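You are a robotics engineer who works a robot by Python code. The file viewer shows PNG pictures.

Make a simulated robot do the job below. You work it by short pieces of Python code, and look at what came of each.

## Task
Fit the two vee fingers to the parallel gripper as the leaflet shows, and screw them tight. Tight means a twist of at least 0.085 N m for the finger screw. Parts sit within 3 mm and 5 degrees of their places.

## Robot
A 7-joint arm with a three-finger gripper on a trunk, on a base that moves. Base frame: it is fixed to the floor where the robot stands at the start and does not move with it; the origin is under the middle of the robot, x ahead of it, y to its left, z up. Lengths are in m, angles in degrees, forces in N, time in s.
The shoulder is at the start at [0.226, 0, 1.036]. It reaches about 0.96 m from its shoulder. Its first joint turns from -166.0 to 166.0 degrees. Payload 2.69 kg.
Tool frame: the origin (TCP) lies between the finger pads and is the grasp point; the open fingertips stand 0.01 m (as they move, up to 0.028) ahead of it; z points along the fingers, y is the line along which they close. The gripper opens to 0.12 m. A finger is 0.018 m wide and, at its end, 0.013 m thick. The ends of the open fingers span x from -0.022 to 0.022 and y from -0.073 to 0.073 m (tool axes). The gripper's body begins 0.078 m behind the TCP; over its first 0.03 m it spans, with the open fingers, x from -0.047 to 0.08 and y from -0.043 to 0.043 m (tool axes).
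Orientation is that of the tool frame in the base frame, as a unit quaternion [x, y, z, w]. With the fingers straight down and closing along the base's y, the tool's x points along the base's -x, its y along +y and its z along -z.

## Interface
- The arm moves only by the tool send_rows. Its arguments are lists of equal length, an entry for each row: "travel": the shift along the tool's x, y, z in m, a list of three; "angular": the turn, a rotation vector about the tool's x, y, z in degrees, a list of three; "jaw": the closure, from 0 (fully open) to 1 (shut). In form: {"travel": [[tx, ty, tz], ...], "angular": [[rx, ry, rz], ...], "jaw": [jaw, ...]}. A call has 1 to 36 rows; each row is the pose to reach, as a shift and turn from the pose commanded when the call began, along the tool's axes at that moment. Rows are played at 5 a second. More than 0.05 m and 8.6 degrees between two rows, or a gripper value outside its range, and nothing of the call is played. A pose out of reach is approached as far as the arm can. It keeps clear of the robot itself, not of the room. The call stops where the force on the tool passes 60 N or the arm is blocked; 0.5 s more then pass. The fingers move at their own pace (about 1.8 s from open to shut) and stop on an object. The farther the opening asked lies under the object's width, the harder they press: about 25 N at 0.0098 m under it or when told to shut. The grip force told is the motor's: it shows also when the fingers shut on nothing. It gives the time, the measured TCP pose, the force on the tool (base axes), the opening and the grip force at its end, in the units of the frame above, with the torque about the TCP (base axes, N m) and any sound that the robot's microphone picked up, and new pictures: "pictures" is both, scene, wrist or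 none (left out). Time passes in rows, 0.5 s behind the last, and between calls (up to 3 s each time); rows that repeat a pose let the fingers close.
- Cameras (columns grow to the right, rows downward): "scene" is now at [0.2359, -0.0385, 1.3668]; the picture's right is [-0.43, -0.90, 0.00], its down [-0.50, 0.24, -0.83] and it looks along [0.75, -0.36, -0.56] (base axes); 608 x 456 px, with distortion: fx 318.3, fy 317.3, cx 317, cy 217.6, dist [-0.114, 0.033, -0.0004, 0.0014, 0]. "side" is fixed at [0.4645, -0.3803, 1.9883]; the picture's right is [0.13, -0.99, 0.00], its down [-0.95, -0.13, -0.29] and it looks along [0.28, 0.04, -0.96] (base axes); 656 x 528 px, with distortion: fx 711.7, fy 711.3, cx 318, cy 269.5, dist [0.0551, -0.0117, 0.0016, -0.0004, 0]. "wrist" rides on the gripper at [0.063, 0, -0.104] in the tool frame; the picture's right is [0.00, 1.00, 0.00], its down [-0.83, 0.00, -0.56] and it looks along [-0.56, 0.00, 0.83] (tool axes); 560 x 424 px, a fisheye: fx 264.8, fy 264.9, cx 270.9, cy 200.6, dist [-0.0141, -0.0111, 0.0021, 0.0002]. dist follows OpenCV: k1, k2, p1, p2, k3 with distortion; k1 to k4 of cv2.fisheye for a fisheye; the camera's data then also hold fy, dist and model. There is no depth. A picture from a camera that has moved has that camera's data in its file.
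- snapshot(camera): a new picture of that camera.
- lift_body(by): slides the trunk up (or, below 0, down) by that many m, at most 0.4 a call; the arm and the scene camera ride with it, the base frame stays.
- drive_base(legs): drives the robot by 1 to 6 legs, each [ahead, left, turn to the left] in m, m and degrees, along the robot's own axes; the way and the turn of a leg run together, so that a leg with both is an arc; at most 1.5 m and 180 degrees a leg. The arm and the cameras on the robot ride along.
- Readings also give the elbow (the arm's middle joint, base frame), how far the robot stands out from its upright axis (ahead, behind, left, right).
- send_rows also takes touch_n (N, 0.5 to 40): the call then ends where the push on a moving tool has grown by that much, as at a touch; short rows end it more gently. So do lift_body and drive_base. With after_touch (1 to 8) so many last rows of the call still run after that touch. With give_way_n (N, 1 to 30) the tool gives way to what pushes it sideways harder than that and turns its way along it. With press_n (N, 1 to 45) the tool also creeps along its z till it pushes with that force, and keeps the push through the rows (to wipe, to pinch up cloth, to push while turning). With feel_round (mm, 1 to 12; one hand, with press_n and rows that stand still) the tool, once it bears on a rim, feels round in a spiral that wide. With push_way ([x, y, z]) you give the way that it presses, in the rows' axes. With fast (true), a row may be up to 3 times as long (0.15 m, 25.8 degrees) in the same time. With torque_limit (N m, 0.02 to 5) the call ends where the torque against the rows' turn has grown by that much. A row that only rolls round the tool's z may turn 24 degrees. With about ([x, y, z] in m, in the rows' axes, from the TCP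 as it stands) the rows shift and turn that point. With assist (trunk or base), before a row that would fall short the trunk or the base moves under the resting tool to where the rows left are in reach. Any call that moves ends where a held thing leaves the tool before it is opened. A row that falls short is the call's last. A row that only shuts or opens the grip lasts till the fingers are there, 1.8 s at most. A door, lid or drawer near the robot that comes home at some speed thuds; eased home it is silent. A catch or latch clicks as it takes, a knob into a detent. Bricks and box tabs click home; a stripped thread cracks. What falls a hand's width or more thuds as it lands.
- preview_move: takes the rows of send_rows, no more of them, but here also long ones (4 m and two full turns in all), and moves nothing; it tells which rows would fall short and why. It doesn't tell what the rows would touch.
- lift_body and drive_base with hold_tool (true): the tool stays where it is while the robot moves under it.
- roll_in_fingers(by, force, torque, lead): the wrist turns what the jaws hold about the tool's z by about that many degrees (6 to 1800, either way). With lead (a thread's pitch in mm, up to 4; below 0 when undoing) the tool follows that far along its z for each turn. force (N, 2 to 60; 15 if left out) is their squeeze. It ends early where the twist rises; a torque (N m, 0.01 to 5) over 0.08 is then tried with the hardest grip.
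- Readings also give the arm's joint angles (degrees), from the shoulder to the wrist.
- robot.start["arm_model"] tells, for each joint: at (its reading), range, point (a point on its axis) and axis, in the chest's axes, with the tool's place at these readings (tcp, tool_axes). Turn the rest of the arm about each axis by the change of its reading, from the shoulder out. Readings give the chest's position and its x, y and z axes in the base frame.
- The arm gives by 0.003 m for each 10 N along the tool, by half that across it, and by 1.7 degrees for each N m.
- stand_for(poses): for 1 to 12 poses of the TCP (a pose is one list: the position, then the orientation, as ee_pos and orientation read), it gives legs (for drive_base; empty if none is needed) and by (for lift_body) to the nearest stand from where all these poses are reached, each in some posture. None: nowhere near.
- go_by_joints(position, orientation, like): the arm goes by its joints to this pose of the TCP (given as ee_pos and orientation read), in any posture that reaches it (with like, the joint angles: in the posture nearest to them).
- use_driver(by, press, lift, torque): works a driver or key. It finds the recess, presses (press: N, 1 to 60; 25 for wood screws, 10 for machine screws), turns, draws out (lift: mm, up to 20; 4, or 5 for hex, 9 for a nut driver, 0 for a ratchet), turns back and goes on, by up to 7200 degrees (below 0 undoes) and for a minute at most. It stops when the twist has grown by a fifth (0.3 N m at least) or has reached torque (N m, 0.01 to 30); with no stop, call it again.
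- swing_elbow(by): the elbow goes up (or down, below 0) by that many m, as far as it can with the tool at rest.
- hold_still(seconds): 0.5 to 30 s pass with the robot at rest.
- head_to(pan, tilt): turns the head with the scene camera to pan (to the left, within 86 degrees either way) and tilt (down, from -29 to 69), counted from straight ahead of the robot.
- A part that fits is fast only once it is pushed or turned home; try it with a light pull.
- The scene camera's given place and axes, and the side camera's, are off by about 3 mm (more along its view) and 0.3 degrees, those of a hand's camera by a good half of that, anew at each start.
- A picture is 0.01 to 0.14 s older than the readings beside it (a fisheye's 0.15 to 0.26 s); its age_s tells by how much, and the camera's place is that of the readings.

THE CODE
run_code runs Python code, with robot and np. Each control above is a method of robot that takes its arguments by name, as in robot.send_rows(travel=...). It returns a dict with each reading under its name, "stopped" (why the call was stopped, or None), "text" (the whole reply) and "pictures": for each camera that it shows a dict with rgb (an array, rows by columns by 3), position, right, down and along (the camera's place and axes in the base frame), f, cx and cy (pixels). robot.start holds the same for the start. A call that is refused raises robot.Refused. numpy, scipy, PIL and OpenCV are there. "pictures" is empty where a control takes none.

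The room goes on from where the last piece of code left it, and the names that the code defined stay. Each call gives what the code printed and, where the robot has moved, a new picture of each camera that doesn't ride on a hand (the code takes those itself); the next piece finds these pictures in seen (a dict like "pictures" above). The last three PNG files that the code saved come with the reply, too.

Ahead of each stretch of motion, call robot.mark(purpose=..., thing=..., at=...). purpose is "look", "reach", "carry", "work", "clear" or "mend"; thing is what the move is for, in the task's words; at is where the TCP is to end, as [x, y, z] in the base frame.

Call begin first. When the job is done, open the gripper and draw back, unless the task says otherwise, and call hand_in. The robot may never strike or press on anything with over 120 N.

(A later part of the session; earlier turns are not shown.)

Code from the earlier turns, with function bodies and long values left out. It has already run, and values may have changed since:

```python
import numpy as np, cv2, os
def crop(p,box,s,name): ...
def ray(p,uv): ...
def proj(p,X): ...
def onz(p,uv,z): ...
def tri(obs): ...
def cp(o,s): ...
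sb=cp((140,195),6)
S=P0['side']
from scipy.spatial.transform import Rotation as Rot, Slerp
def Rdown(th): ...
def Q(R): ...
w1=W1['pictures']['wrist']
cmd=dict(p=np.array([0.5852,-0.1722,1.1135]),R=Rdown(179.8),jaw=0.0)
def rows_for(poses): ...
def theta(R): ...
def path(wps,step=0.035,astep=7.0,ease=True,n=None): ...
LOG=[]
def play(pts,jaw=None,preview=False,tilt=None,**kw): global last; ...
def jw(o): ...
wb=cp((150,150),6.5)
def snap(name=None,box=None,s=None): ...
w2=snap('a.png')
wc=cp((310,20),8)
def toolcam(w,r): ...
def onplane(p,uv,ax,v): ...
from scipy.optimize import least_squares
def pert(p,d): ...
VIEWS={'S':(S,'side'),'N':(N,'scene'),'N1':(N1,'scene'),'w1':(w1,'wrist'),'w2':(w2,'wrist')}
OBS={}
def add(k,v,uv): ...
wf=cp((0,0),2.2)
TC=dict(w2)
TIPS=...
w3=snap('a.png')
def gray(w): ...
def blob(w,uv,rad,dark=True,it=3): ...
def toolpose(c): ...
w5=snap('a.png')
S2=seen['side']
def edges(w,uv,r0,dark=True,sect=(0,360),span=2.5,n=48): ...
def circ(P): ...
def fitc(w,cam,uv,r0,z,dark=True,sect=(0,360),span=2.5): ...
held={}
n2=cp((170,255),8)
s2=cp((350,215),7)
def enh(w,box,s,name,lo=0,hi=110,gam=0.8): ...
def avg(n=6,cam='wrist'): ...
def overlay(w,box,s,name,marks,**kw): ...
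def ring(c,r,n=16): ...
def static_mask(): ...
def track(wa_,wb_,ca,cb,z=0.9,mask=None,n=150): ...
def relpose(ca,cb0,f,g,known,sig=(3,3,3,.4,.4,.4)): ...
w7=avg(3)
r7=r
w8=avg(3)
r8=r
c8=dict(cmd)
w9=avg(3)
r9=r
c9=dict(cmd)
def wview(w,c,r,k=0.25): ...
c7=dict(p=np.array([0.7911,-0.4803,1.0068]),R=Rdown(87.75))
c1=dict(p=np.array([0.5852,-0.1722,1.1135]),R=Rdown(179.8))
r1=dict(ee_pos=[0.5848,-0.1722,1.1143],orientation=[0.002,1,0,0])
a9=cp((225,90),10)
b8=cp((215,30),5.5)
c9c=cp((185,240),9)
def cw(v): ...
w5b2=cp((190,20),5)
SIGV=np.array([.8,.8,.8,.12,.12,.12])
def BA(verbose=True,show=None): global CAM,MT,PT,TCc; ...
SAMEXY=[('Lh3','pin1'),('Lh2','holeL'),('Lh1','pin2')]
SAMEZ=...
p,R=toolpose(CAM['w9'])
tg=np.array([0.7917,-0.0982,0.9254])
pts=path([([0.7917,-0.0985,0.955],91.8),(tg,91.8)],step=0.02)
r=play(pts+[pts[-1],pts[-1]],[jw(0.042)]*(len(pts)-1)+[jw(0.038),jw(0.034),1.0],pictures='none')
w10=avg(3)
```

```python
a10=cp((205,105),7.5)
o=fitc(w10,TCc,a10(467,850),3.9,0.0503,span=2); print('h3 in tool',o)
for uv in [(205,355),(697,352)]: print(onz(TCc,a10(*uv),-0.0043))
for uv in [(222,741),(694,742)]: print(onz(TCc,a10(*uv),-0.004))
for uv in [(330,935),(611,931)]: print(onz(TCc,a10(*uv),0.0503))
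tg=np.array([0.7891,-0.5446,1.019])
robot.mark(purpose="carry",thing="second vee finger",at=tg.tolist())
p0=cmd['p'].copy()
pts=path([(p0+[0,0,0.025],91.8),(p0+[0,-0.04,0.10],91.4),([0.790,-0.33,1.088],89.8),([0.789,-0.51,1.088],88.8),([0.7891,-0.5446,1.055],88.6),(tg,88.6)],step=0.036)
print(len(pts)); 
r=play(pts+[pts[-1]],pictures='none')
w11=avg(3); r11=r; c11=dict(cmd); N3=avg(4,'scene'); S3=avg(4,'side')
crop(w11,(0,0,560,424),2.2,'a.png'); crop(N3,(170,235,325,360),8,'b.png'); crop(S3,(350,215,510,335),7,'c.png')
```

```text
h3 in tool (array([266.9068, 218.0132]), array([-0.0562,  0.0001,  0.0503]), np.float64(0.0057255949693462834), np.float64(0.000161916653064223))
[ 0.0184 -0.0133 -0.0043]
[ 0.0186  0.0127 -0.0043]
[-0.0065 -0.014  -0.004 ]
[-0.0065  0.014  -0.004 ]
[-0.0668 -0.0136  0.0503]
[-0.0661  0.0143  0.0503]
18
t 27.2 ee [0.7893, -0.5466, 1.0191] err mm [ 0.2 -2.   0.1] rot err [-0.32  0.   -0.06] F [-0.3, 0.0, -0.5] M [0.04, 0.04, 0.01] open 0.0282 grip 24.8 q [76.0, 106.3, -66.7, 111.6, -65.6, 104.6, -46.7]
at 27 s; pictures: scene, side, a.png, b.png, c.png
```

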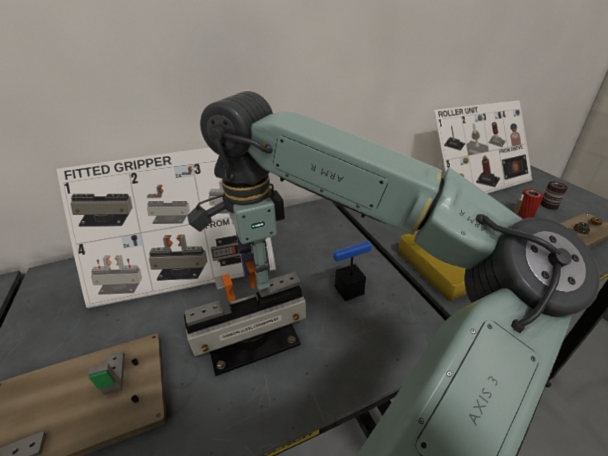

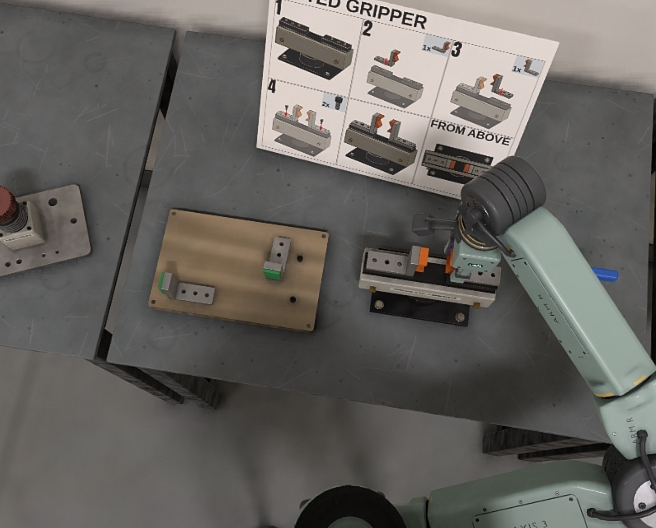

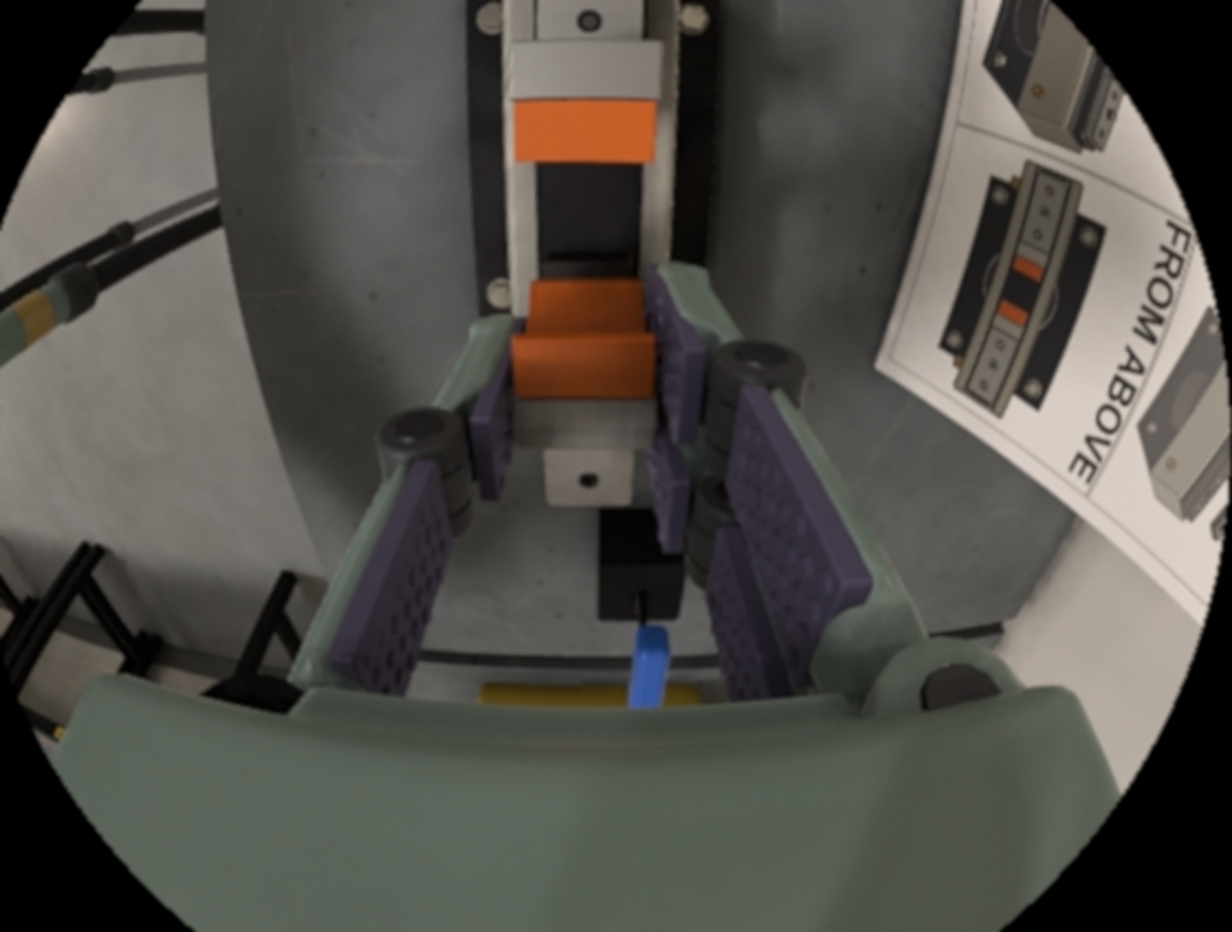

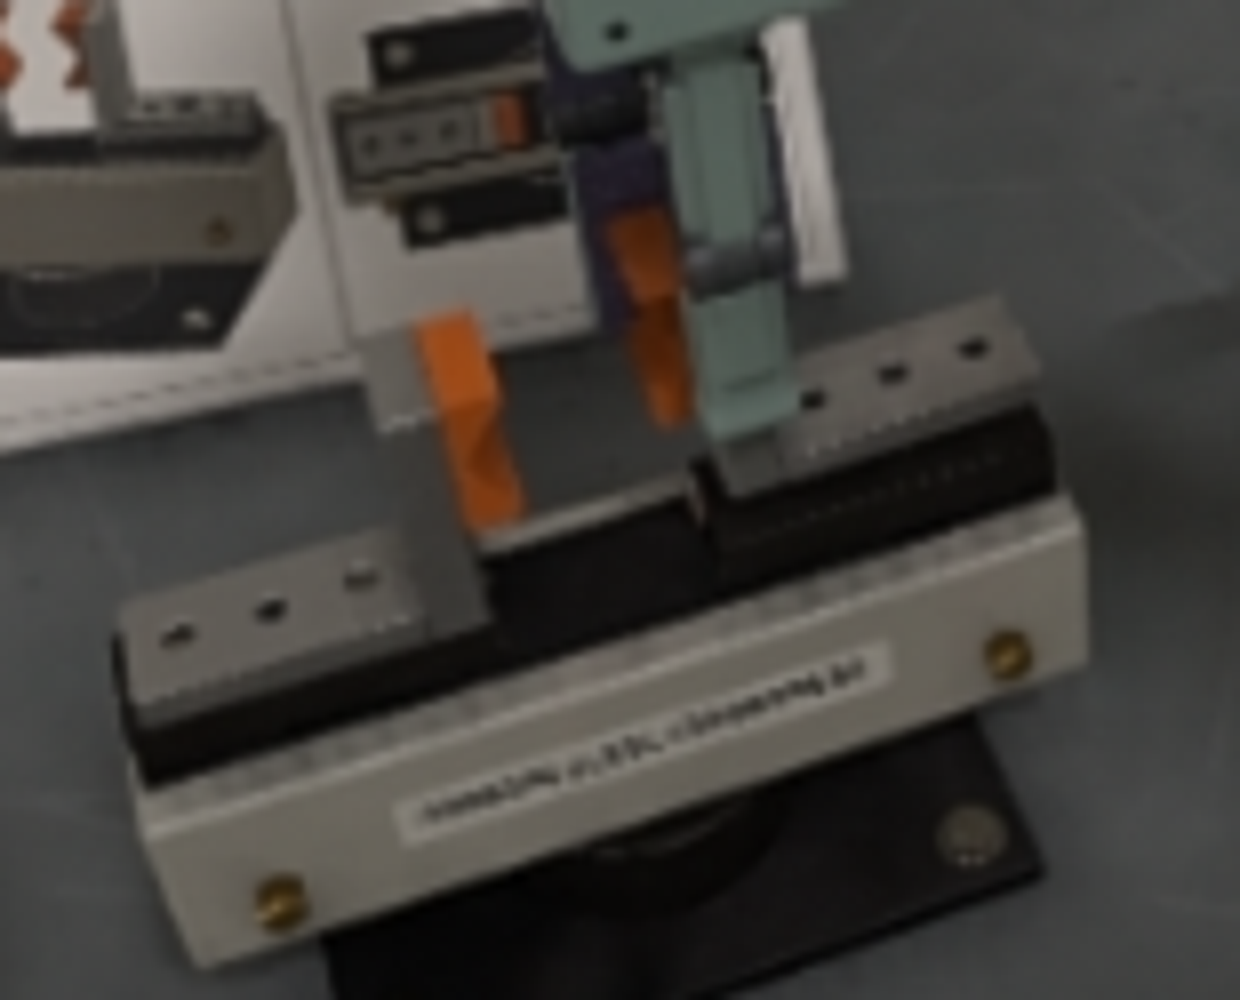

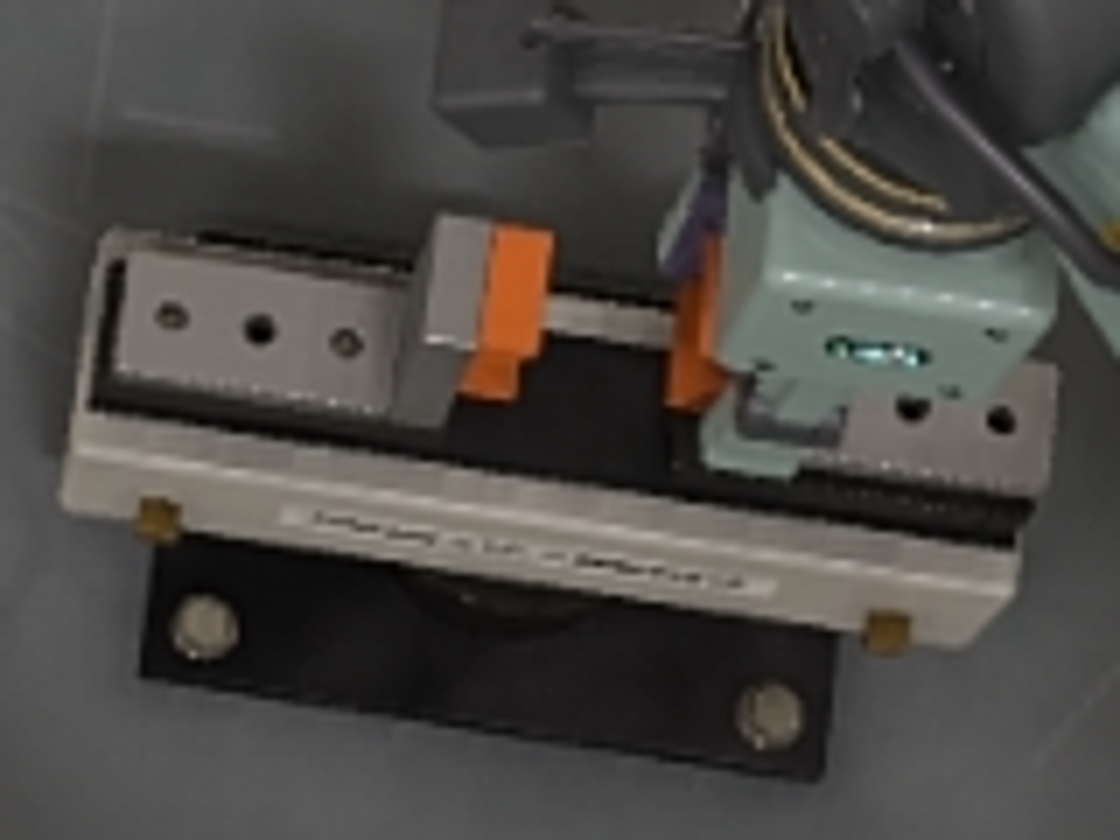

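```python
n3=cp((170,235),8)
VIEWS['w11']=(wview(w11,c11,r11),'wrist')
o=fitc(w11,TCc,a10(467,850),3.9,0.0503,span=2); print(o); add('Hr3','w11',o[0])
o=fitc(w11,cw('w11'),wf(589,20),5.5,0.9576,span=1.6); print(o); add('Lh1','w11',o[0])
for k,uv in dict(Hr1=(811,399),Hr2=(893,374),Hr3=(974,348),Lh3=(178,634),Lh2=(270,609),Lh1=(361,579)).items():
    b,_=blob(N3,n3(*uv),3.2); print(k,n3(*uv),b); 
    if k in('Hr2','Hr3','Lh2','Lh3'): add(k,'N1',b)
    elif k=='Hr1': add(k,'N1',n3(*uv))
for k,uv in dict(Hr3=(1001,419),Lh3=(172,316),Lh2=(260,329),Lh1=(346,342)).items():
    b,_=blob(S3,s2(*uv),3.6); print(k,s2(*uv),b); add(k,'S',b if k in('Hr3','Lh2') else s2(*uv))
add('keyhole','w11',wf(642,597))
enh(w11,(205,0,330,90),10,'a.png',hi=220,gam=1)
BA(show=['Hr3','pin3','pin4','holeR','Lh1','Lh2','Lh3'])
z=PT['Hr3'][2]
for k in ['Hr1','Hr2','Hr3']: print(k,onz(CAM['N1'],OBS[k]['N1'],z))
print('side h2',onz(CAM['S'],s2(912,407),z))
p,R=toolpose(CAM['w11']); print(p,theta(R),R[:,2]); print(R.T@(PT['Hr3']-p))
for k in ['pin3','holeR','pin4']: print(k,R.T@(PT[k]-p))
```

```text
(array([267.1756, 218.0444]), array([-0.0562,  0.0003,  0.0503]), np.float64(0.0057871741157007), np.float64(0.00011110324003357407))
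(array([267.4162,   9.1864]), array([ 0.7913, -0.4626,  0.9576]), np.float64(0.0063706014116342875), np.float64(3.5593433454464646e-05))
Hr1 [270.9375 284.4375] [271.1135 284.5548]
Hr2 [281.1875 281.3125] [281.2397 281.2822]
Hr3 [291.3125 278.0625] [291.2995 278.0539]
Lh3 [191.8125 313.8125] [191.8986 314.1779]
Lh2 [203.3125 310.6875] [203.4129 310.9926]
Lh1 [214.6875 306.9375] [214.6858 307.2216]
Hr3 [492.5714 274.4286] [492.5546 274.6067]
Lh3 [374.1429 259.7143] [374.125  259.6108]
Lh2 [386.7143 261.5714] [386.6218 261.6715]
Lh1 [399.     263.4286] [398.9866 263.5573]
cost 70.44980007400548 tips [0.6628 0.1522]
{'side': array([ 1.0436, -0.9022,  0.1096, -0.2178,  0.1069,  0.0458]), 'scene': array([ 0.1209, -2.1029, -5.3944, -0.0828,  0.0577, -0.009 ]), 'wrist': array([ 1.9936,  1.3283,  6.3166,  0.0757,  0.2922, -0.0421])}
{'N': [-0.03, -0.06, 0.23, -0.01, 0.02, 0.0], 'N1': [0.04, -0.09, -0.36, -0.01, -0.01, -0.0], 'w1': [0.38, 0.01, 0.53, -0.04, 0.05, 0.04], 'w2': [0.47, -0.93, 1.0, 0.1, 0.05, -0.12], 'w3': [0.06, 0.13, -1.55, -0.0, -0.1, -0.03], 'w5': [-0.3, 0.09, 0.62, -0.04, 0.08, -0.06], 'w7': [0.25, 0.55, 0.15, 0.06, -0.01, -0.05], 'w8': [0.12, -0.32, -1.01, 0.06, 0.05, 0.13], 'w9': [0.04, 0.15, 0.33, 0.01, 0.04, 0.01], 'w11': [0.12, 0.6, 0.04, -0.14, -0.04, 0.06]}
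cam in tool [ 0.0595  0.0014 -0.1007]
pin3 [ 0.7885 -0.561   0.9542] 0.2
holeR [ 0.7881 -0.5804  0.9493] 0.31
pin4 [ 0.7877 -0.5994  0.9542] 0.3
Lh3 [ 0.7925 -0.4257  0.957 ] 0.19
Lh2 [ 0.7919 -0.4447  0.957 ] 0.29
Lh1 [ 0.7915 -0.4635  0.9571] 0.29
Hr3 [ 0.788  -0.6014  0.9707] 0.22
Hr1 [ 0.7884 -0.5632  0.9707]
Hr2 [ 0.7878 -0.5821  0.9707]
Hr3 [ 0.7876 -0.601   0.9707]
side h2 [ 0.7886 -0.5827  0.9707]
[ 0.7892 -0.5459  1.0195] 88.49073101394879 [ 0.     -0.0059 -1.    ]
[-0.0552  0.0003  0.0491]
pin3 [-0.0148 -0.0003  0.0654]
holeR [-0.0341 -0.0002  0.0704]
pin4 [-0.0531 -0.0001  0.0656]
at 27 s; pictures: a.png
```

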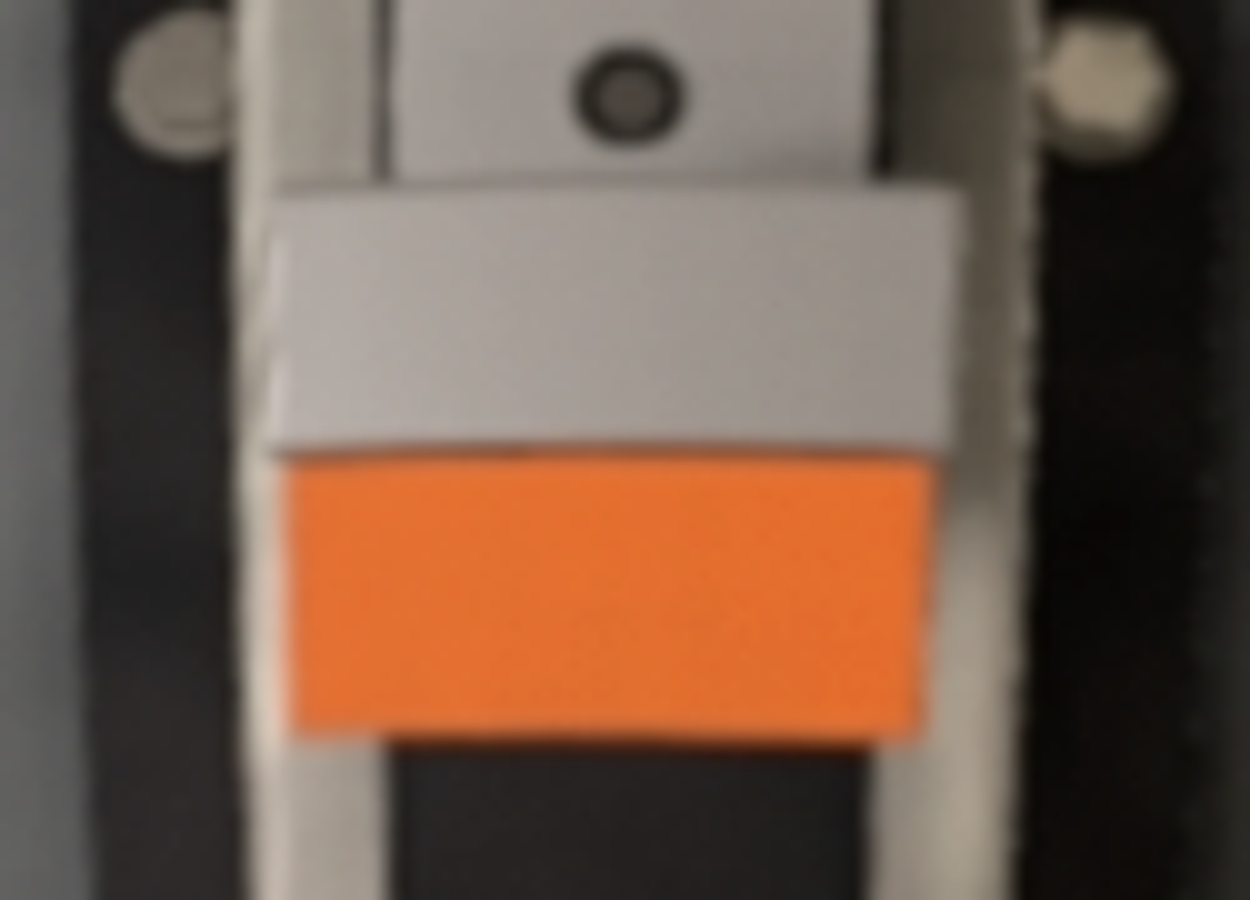

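```python
p0=cmd['p'].copy(); dx=np.array([-0.0002,0.0020,0])
robot.mark(purpose="carry",thing="second vee finger",at=(p0+dx+[0,0,-0.013]).tolist())
pts=[(p0+dx+[0,0,-d],cmd['th']) for d in [0.002,0.005,0.007,0.009,0.0105,0.012,0.013,0.014,0.015,0.016]]
r=play(pts,touch_n=3,pictures='none'); print(r['text'])
w12=avg(3); r12=r; N4=avg(4,'scene'); S4=avg(4,'side')
crop(N4,(170,235,325,360),8,'b.png'); crop(S4,(350,215,510,335),7,'c.png'); enh(w12,(205,105,330,260),7.5,'a.png',hi=220,gam=1)
b1,_=blob(N4,OBS['Hr3']['N1']+[0,4],3.2); b2,_=blob(S4,OBS['Hr3']['S']+[-2,1],3.6); print(tri([(CAM['N1'],b1),(CAM['S'],b2)]))
```

```text
STOPPED stopped in row 6: the force on the tool changed by as much as was asked; the commanded pose now lies on the row's line, as far along as the tool got
t 29.0 ee [0.7879, -0.5434, 1.0107] err mm [0. 0. 0.] rot err [-0.32  0.   -0.06] F [0.7, -0.1, -0.4] M [-0.02, -0.01, -0.02] open 0.0282 grip 24.3 q [76.0, 105.8, -67.4, 112.6, -66.1, 103.9, -46.2]
time_s: 29.0
ee_pos: [0.7879, -0.5434, 1.0107]
orientation: [0.716, 0.698, -0.002, 0.002]
ft_force: [0.7, -0.1, -0.4]
moment: [-0.02, -0.01, -0.02]
opening: 0.0282
grip_force: 24.3
joint angles: [76.0, 105.8, -67.4, 112.6, -66.1, 103.9, -46.2]
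elbow: [0.5142, -0.7531, 1.1482]
joints allow a turn about the tool's z of: [50.0, -130.0]
trunk travel left (down, up): [-0.613, 0.0]
robot x, y, heading: [0.1731, -0.4261, -0.2]
stands out: [0.668, 0.306, 0.306, 0.397]
chest position: [0.2988, -0.428, 1.036]
chest axes: [[1.0, -0.0038, -0.0001], [0.0038, 1.0, 0.0], [0.0001, 0.0, 1.0]]
head pan, tilt: [-25.7, 33.9]
stopped in row 6: the force on the tool changed by as much as was asked; the commanded pose now lies on the row's line, as far along as the tool got
(array([ 0.7875, -0.5989,  0.9623]), [array([ 0.1, -0. ]), array([-0.2, -0. ])])
at 29 s; pictures: scene, side, b.png, c.png, a.png
```

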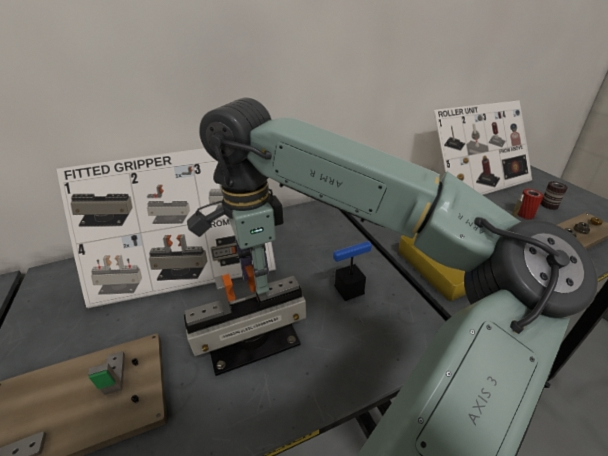

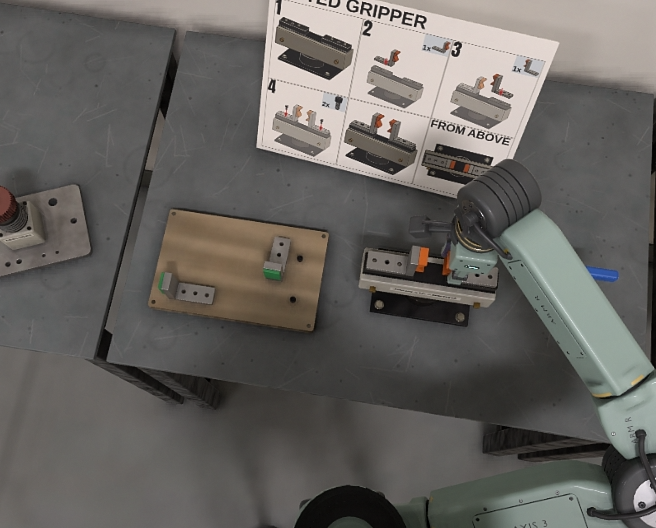

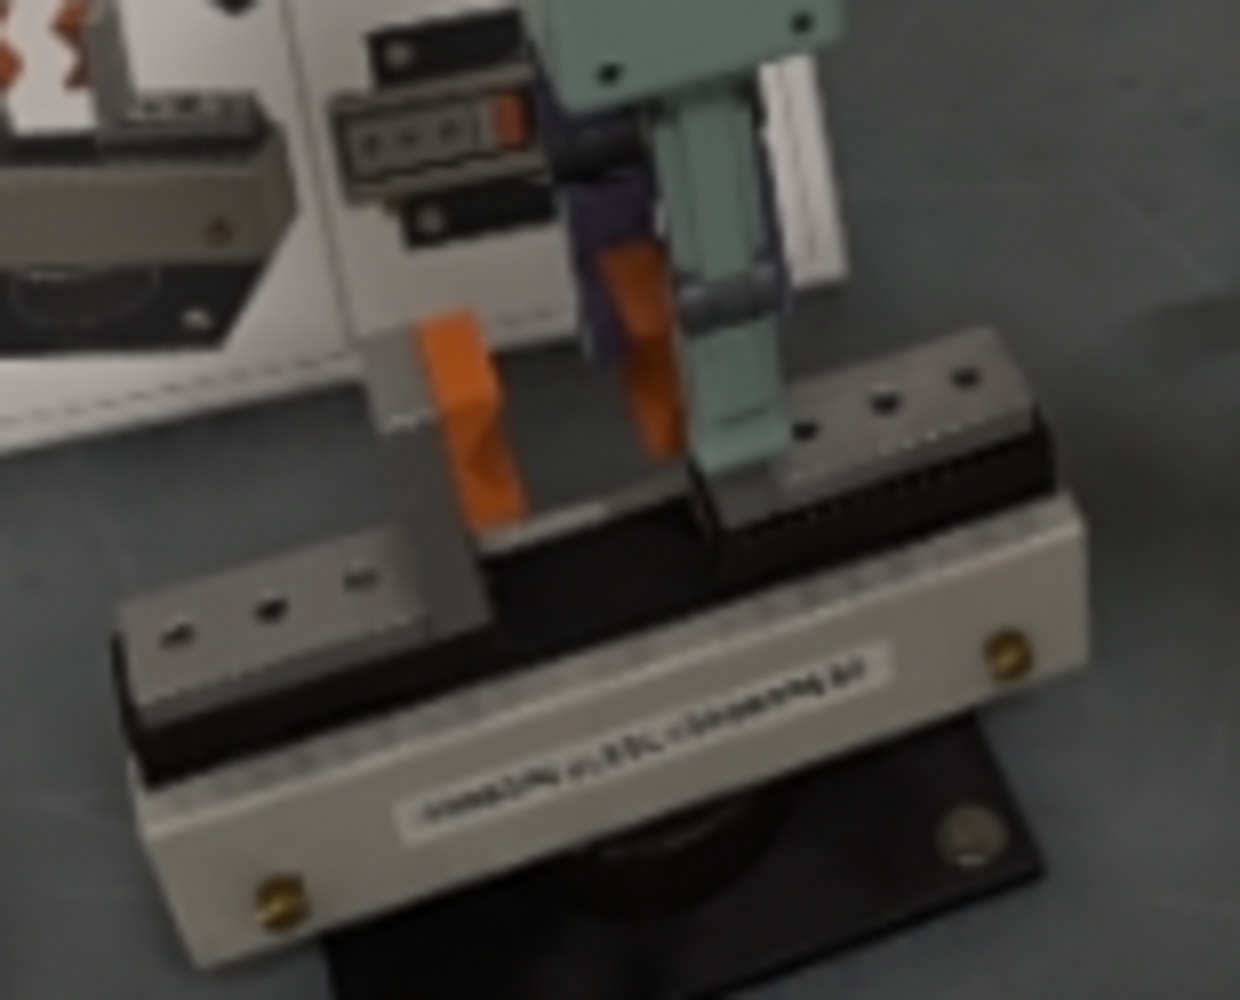

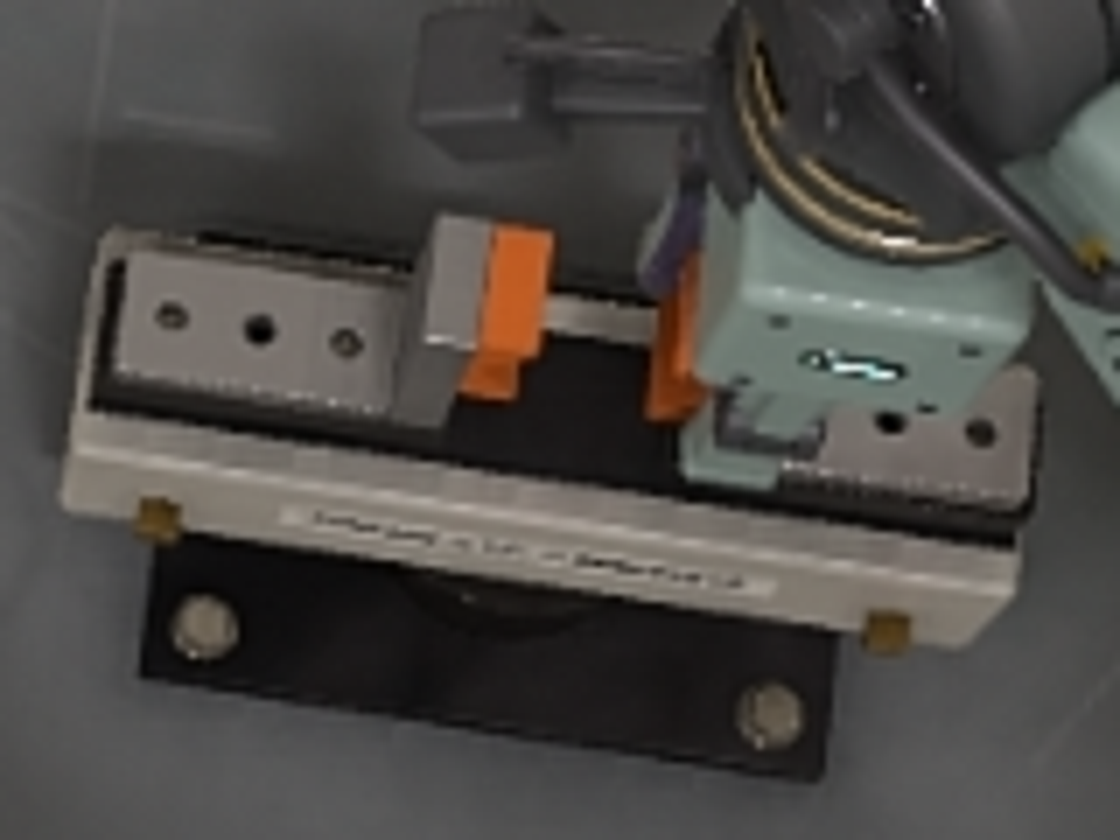

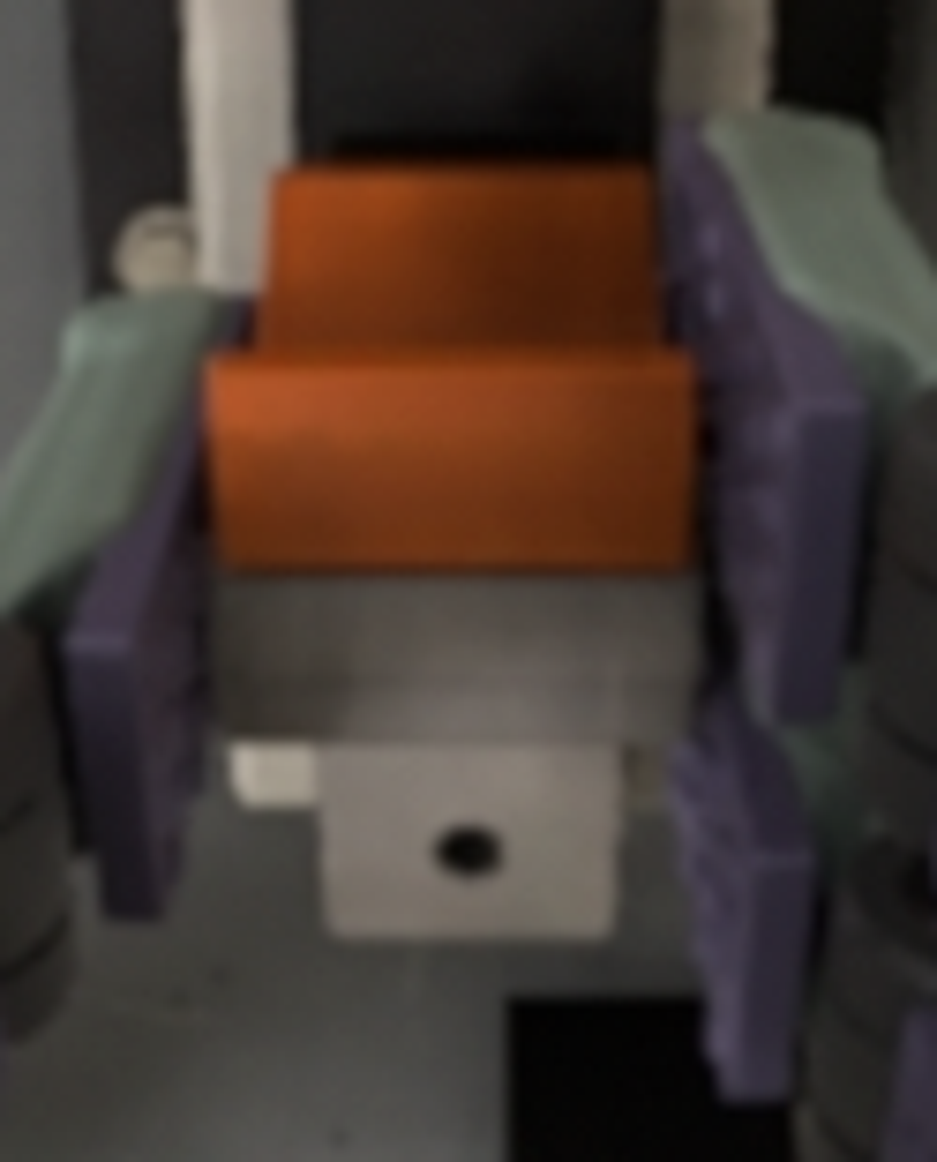

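```python
N4=avg(8,'scene'); S4=avg(8,'side')
for k,uv in dict(h1=(805,430),h2=(885,403),h3=(966,378)).items():
    b,_=blob(N4,n3(*uv),2.8); print(k,b,onz(CAM['N1'],b,0.9623))
for k,uv in dict(h2=(890,421),h3=(981,432)).items():
    o=fitc(S4,CAM['S'],s2(*uv),2.2,0.9623,span=1.4,sect=(0,360) if k=='h3' else (-30,200)); print(k,o)
for k,uv in dict(Lh3=(172,316),Lh2=(260,329),Lh1=(346,342)).items(): print(k,fitc(S4,CAM['S'],s2(*uv),2.3,0.957,span=1.2))
Sav=dict(S); Sav['rgb']=((S['rgb'].astype(float)+S2['rgb'])/2).astype(np.uint8)
for k,z in [('holeL',0.9493),('holeR',0.9493)]: print(k,fitc(Sav,CAM['S'],OBS[k]['S'],2.2,z,span=1.3))
for k in ['pin1','pin2','pin3','pin4']: print(k,fitc(S,CAM['S'],OBS[k]['S'],2.0,0.954,dark=False,span=1.3)[1:3])
f,g=track(w11,w12,CAM['w11'],pert(w12,MT['wrist']),mask=cv2.rectangle(static_mask(),(225,0),(305,75),255,-1))
o=fitc(w12,TCc,a10(467,850),3.9,0.0491,span=2); print(o)
o1=fitc(w12,pert(w12,MT['wrist']),OBS['Lh1']['w11']+[0,1],5.5,0.957,span=2.2); print(o1)
C12=relpose(CAM['w11'],pert(w12,MT['wrist']),f,g,[(PT['Lh1'],o1[0])])
p,R=toolpose(C12); print(p,theta(R),R[:,2],'h3',p+R@o[1])
enh(S4,(440,250,505,295),16,'a.png',hi=140); enh(S2,(440,250,505,295),16,'b.png',hi=140); crop(w12,(0,0,560,424),2.2,'c.png')
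```

```text
h1 [270.1417 288.3848] [ 0.788  -0.5609  0.9623]
h2 [280.2583 284.955 ] [ 0.7881 -0.5798  0.9623]
h3 [290.3396 281.8746] [ 0.7875 -0.5986  0.9623]
h2 (array([476.7556, 274.5773]), array([ 0.7878, -0.58  ,  0.9623]), np.float64(0.006137717194192693), np.float64(0.00017519096089866357))
h3 (array([489.6291, 276.435 ]), array([ 0.7874, -0.5991,  0.9623]), np.float64(0.006302779256204872), np.float64(0.00010050366072298403))
Lh3 (array([374.0679, 259.8253]), array([ 0.7922, -0.4255,  0.957 ]), np.float64(0.006450406132005917), np.float64(0.00023403369063214975))
Lh2 (array([386.6444, 261.6366]), array([ 0.7919, -0.4447,  0.957 ]), np.float64(0.0065436125366464285), np.float64(0.0001090806182248692))
Lh1 (array([398.9637, 263.6105]), array([ 0.7912, -0.4635,  0.957 ]), np.float64(0.006760233527574413), np.float64(0.00017264905996212013))
holeL (array([386.0352, 263.509 ]), array([ 0.7912, -0.4446,  0.9493]), np.float64(0.006684274493825639), np.float64(0.00022750459692453173))
holeR (array([475.2827, 276.892 ]), array([ 0.7879, -0.5805,  0.9493]), np.float64(0.006544146126283245), np.float64(0.0002683883847031086))
pin1 (array([ 0.7924, -0.4253,  0.954 ]), np.float64(0.005631083661769805))
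pin2 (array([ 0.7913, -0.4633,  0.954 ]), np.float64(0.005295116068229285))
pin3 (array([ 0.7887, -0.5614,  0.954 ]), np.float64(0.0055284245135411945))
pin4 (array([ 0.7877, -0.5996,  0.954 ]), np.float64(0.0056174771520209376))
(array([267.1084, 218.0942]), array([-0.0553,  0.0003,  0.0491]), np.float64(0.005726657804064352), np.float64(8.754267651428754e-05))
(array([268.4498,  12.0648]), array([ 0.7909, -0.4666,  0.957 ]), np.float64(0.006405929731452809), np.float64(2.929846483283362e-05))
x [-0.3547 -2.4482 -2.5026 -0.1536  0.103   0.3481] sd [0.1313 0.5857 0.5476 0.0559 0.028  0.0461] median epi 0.06273461062094393 known res [-0.0116 -0.0013]
[ 0.7885 -0.5428  1.01  ] 88.44426553928776 [ 0.0021 -0.0062 -1.    ] h3 [ 0.7873 -0.5984  0.9612]
at 29 s; pictures: a.png, b.png, c.png
```

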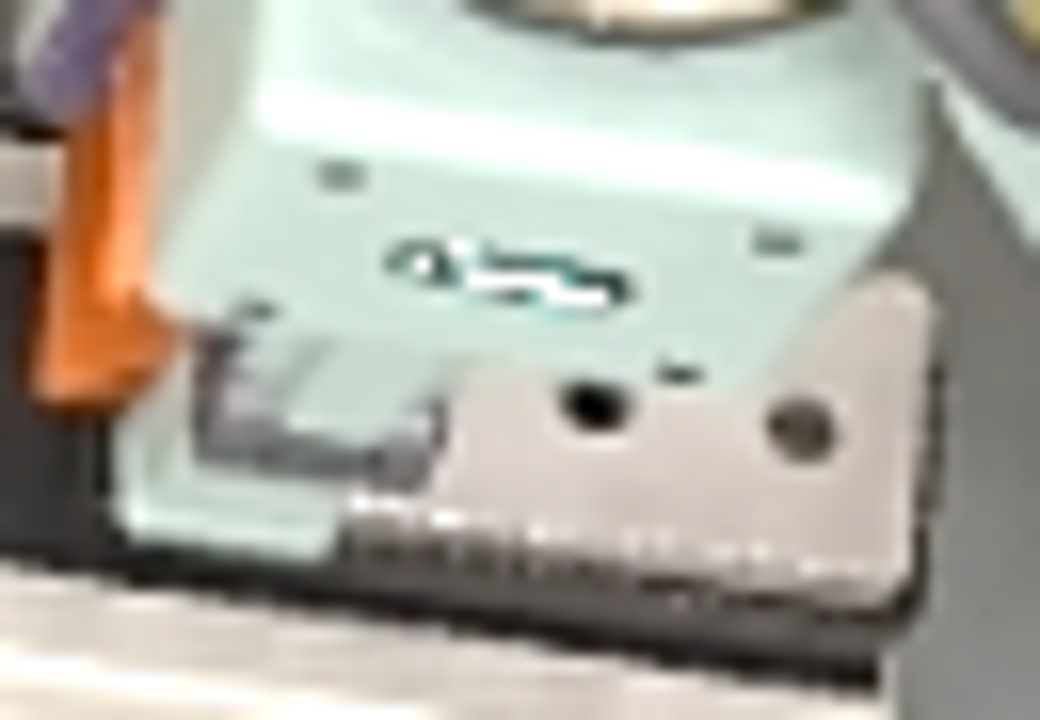

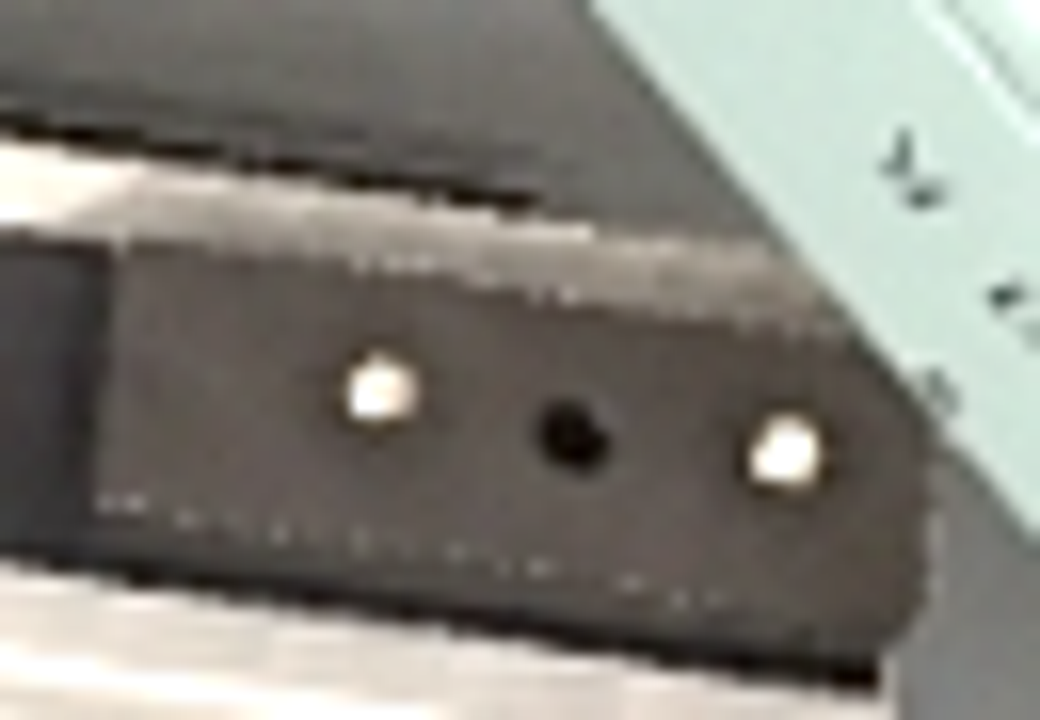

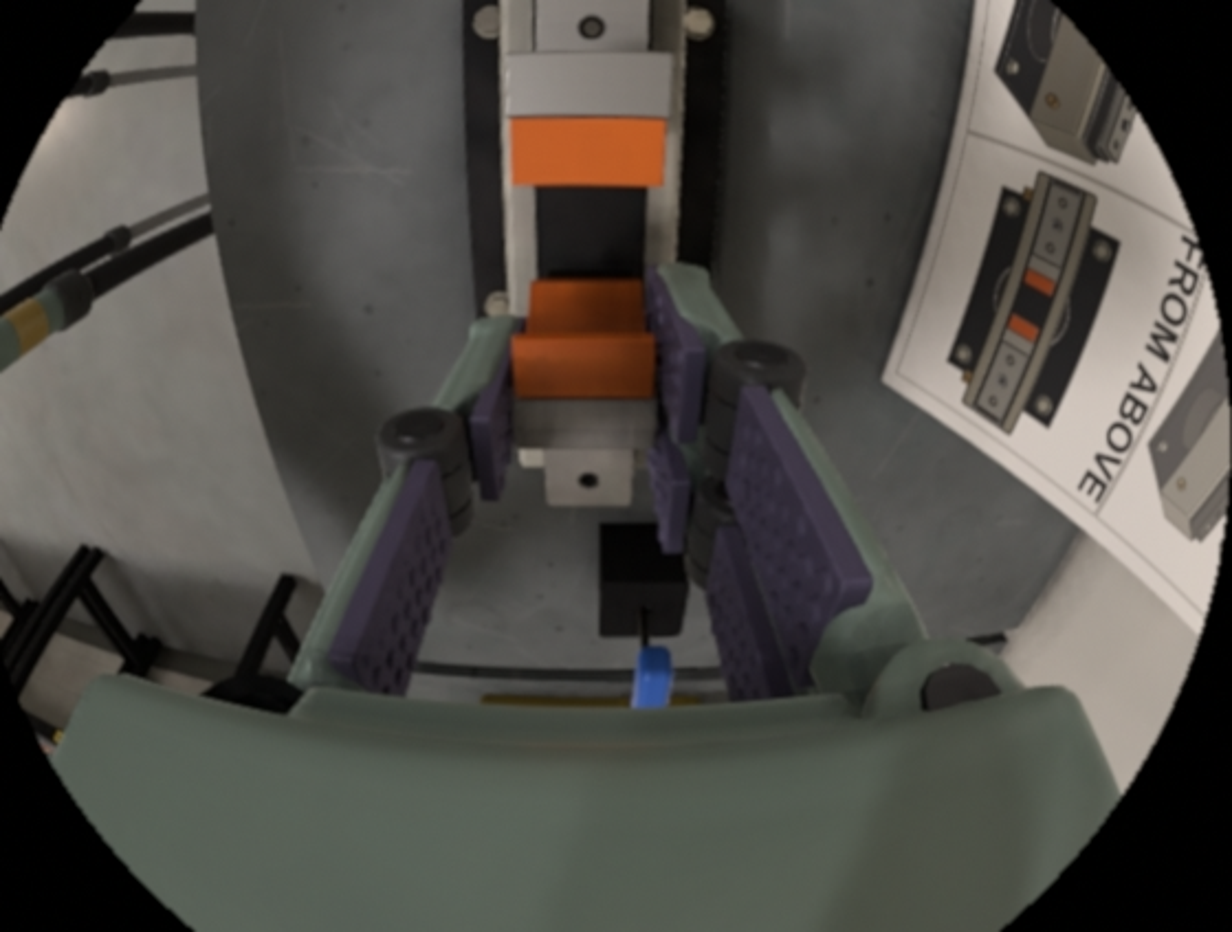

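```python
cmd['p']=np.array([0.7889,-0.5426,1.0103])
p0=cmd['p'].copy(); dx=np.array([0.0003,-0.0007,0])
robot.mark(purpose="carry",thing="second vee finger",at=(p0+dx+[0,0,-0.005]).tolist())
pts=[(p0+dx+[0,0,-d],cmd['th']) for d in [0.0,0.001,0.0022,0.0034,0.0046,0.0056,0.0066,0.0076,0.0086]]
r=play(pts,touch_n=4,pictures='none'); print(r['text'])
w13=avg(3); r13=r; N5=avg(6,'scene'); S5=avg(6,'side')
crop(N5,(170,235,325,360),8,'b.png'); crop(S5,(350,215,510,335),7,'c.png')
b1,_=blob(N5,np.array([290,284]),3.2); b2=fitc(S5,CAM['S'],[488.8,277.2],2.2,0.957,span=1.2)[0]; print(tri([(CAM['N1'],b1),(CAM['S'],b2)]))
```

```text
STOPPED stopped in row 9: the force on the tool changed by as much as was asked; the commanded pose now lies on the row's line, as far along as the tool got
t 31.2 ee [0.7884, -0.5436, 1.007] err mm [0. 0. 0.] rot err [-0.32  0.   -0.06] F [0.1, 0.4, 0.1] M [0.05, -0.02, -0.02] open 0.0282 grip 24.8 q [76.2, 105.4, -67.8, 113.0, -66.6, 103.6, -46.2]
time_s: 31.2
ee_pos: [0.7884, -0.5436, 1.007]
orientation: [0.716, 0.698, -0.002, 0.002]
ft_force: [0.1, 0.4, 0.1]
moment: [0.05, -0.02, -0.02]
opening: 0.0282
grip_force: 24.8
joint angles: [76.2, 105.4, -67.8, 113.0, -66.6, 103.6, -46.2]
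elbow: [0.512, -0.7531, 1.146]
joints allow a turn about the tool's z of: [60.0, -130.0]
trunk travel left (down, up): [-0.613, 0.0]
robot x, y, heading: [0.1731, -0.4261, -0.2]
stands out: [0.668, 0.306, 0.306, 0.398]
chest position: [0.2987, -0.428, 1.036]
chest axes: [[1.0, -0.0039, 0.0], [0.0039, 1.0, 0.0], [0.0, 0.0, 1.0]]
head pan, tilt: [-25.7, 33.9]
stopped in row 9: the force on the tool changed by as much as was asked; the commanded pose now lies on the row's line, as far along as the tool got
(array([ 0.7872, -0.5993,  0.9585]), [array([ 0.1, -0. ]), array([-0.2, -0. ])])
at 31 s; pictures: scene, side, b.png, c.png
```

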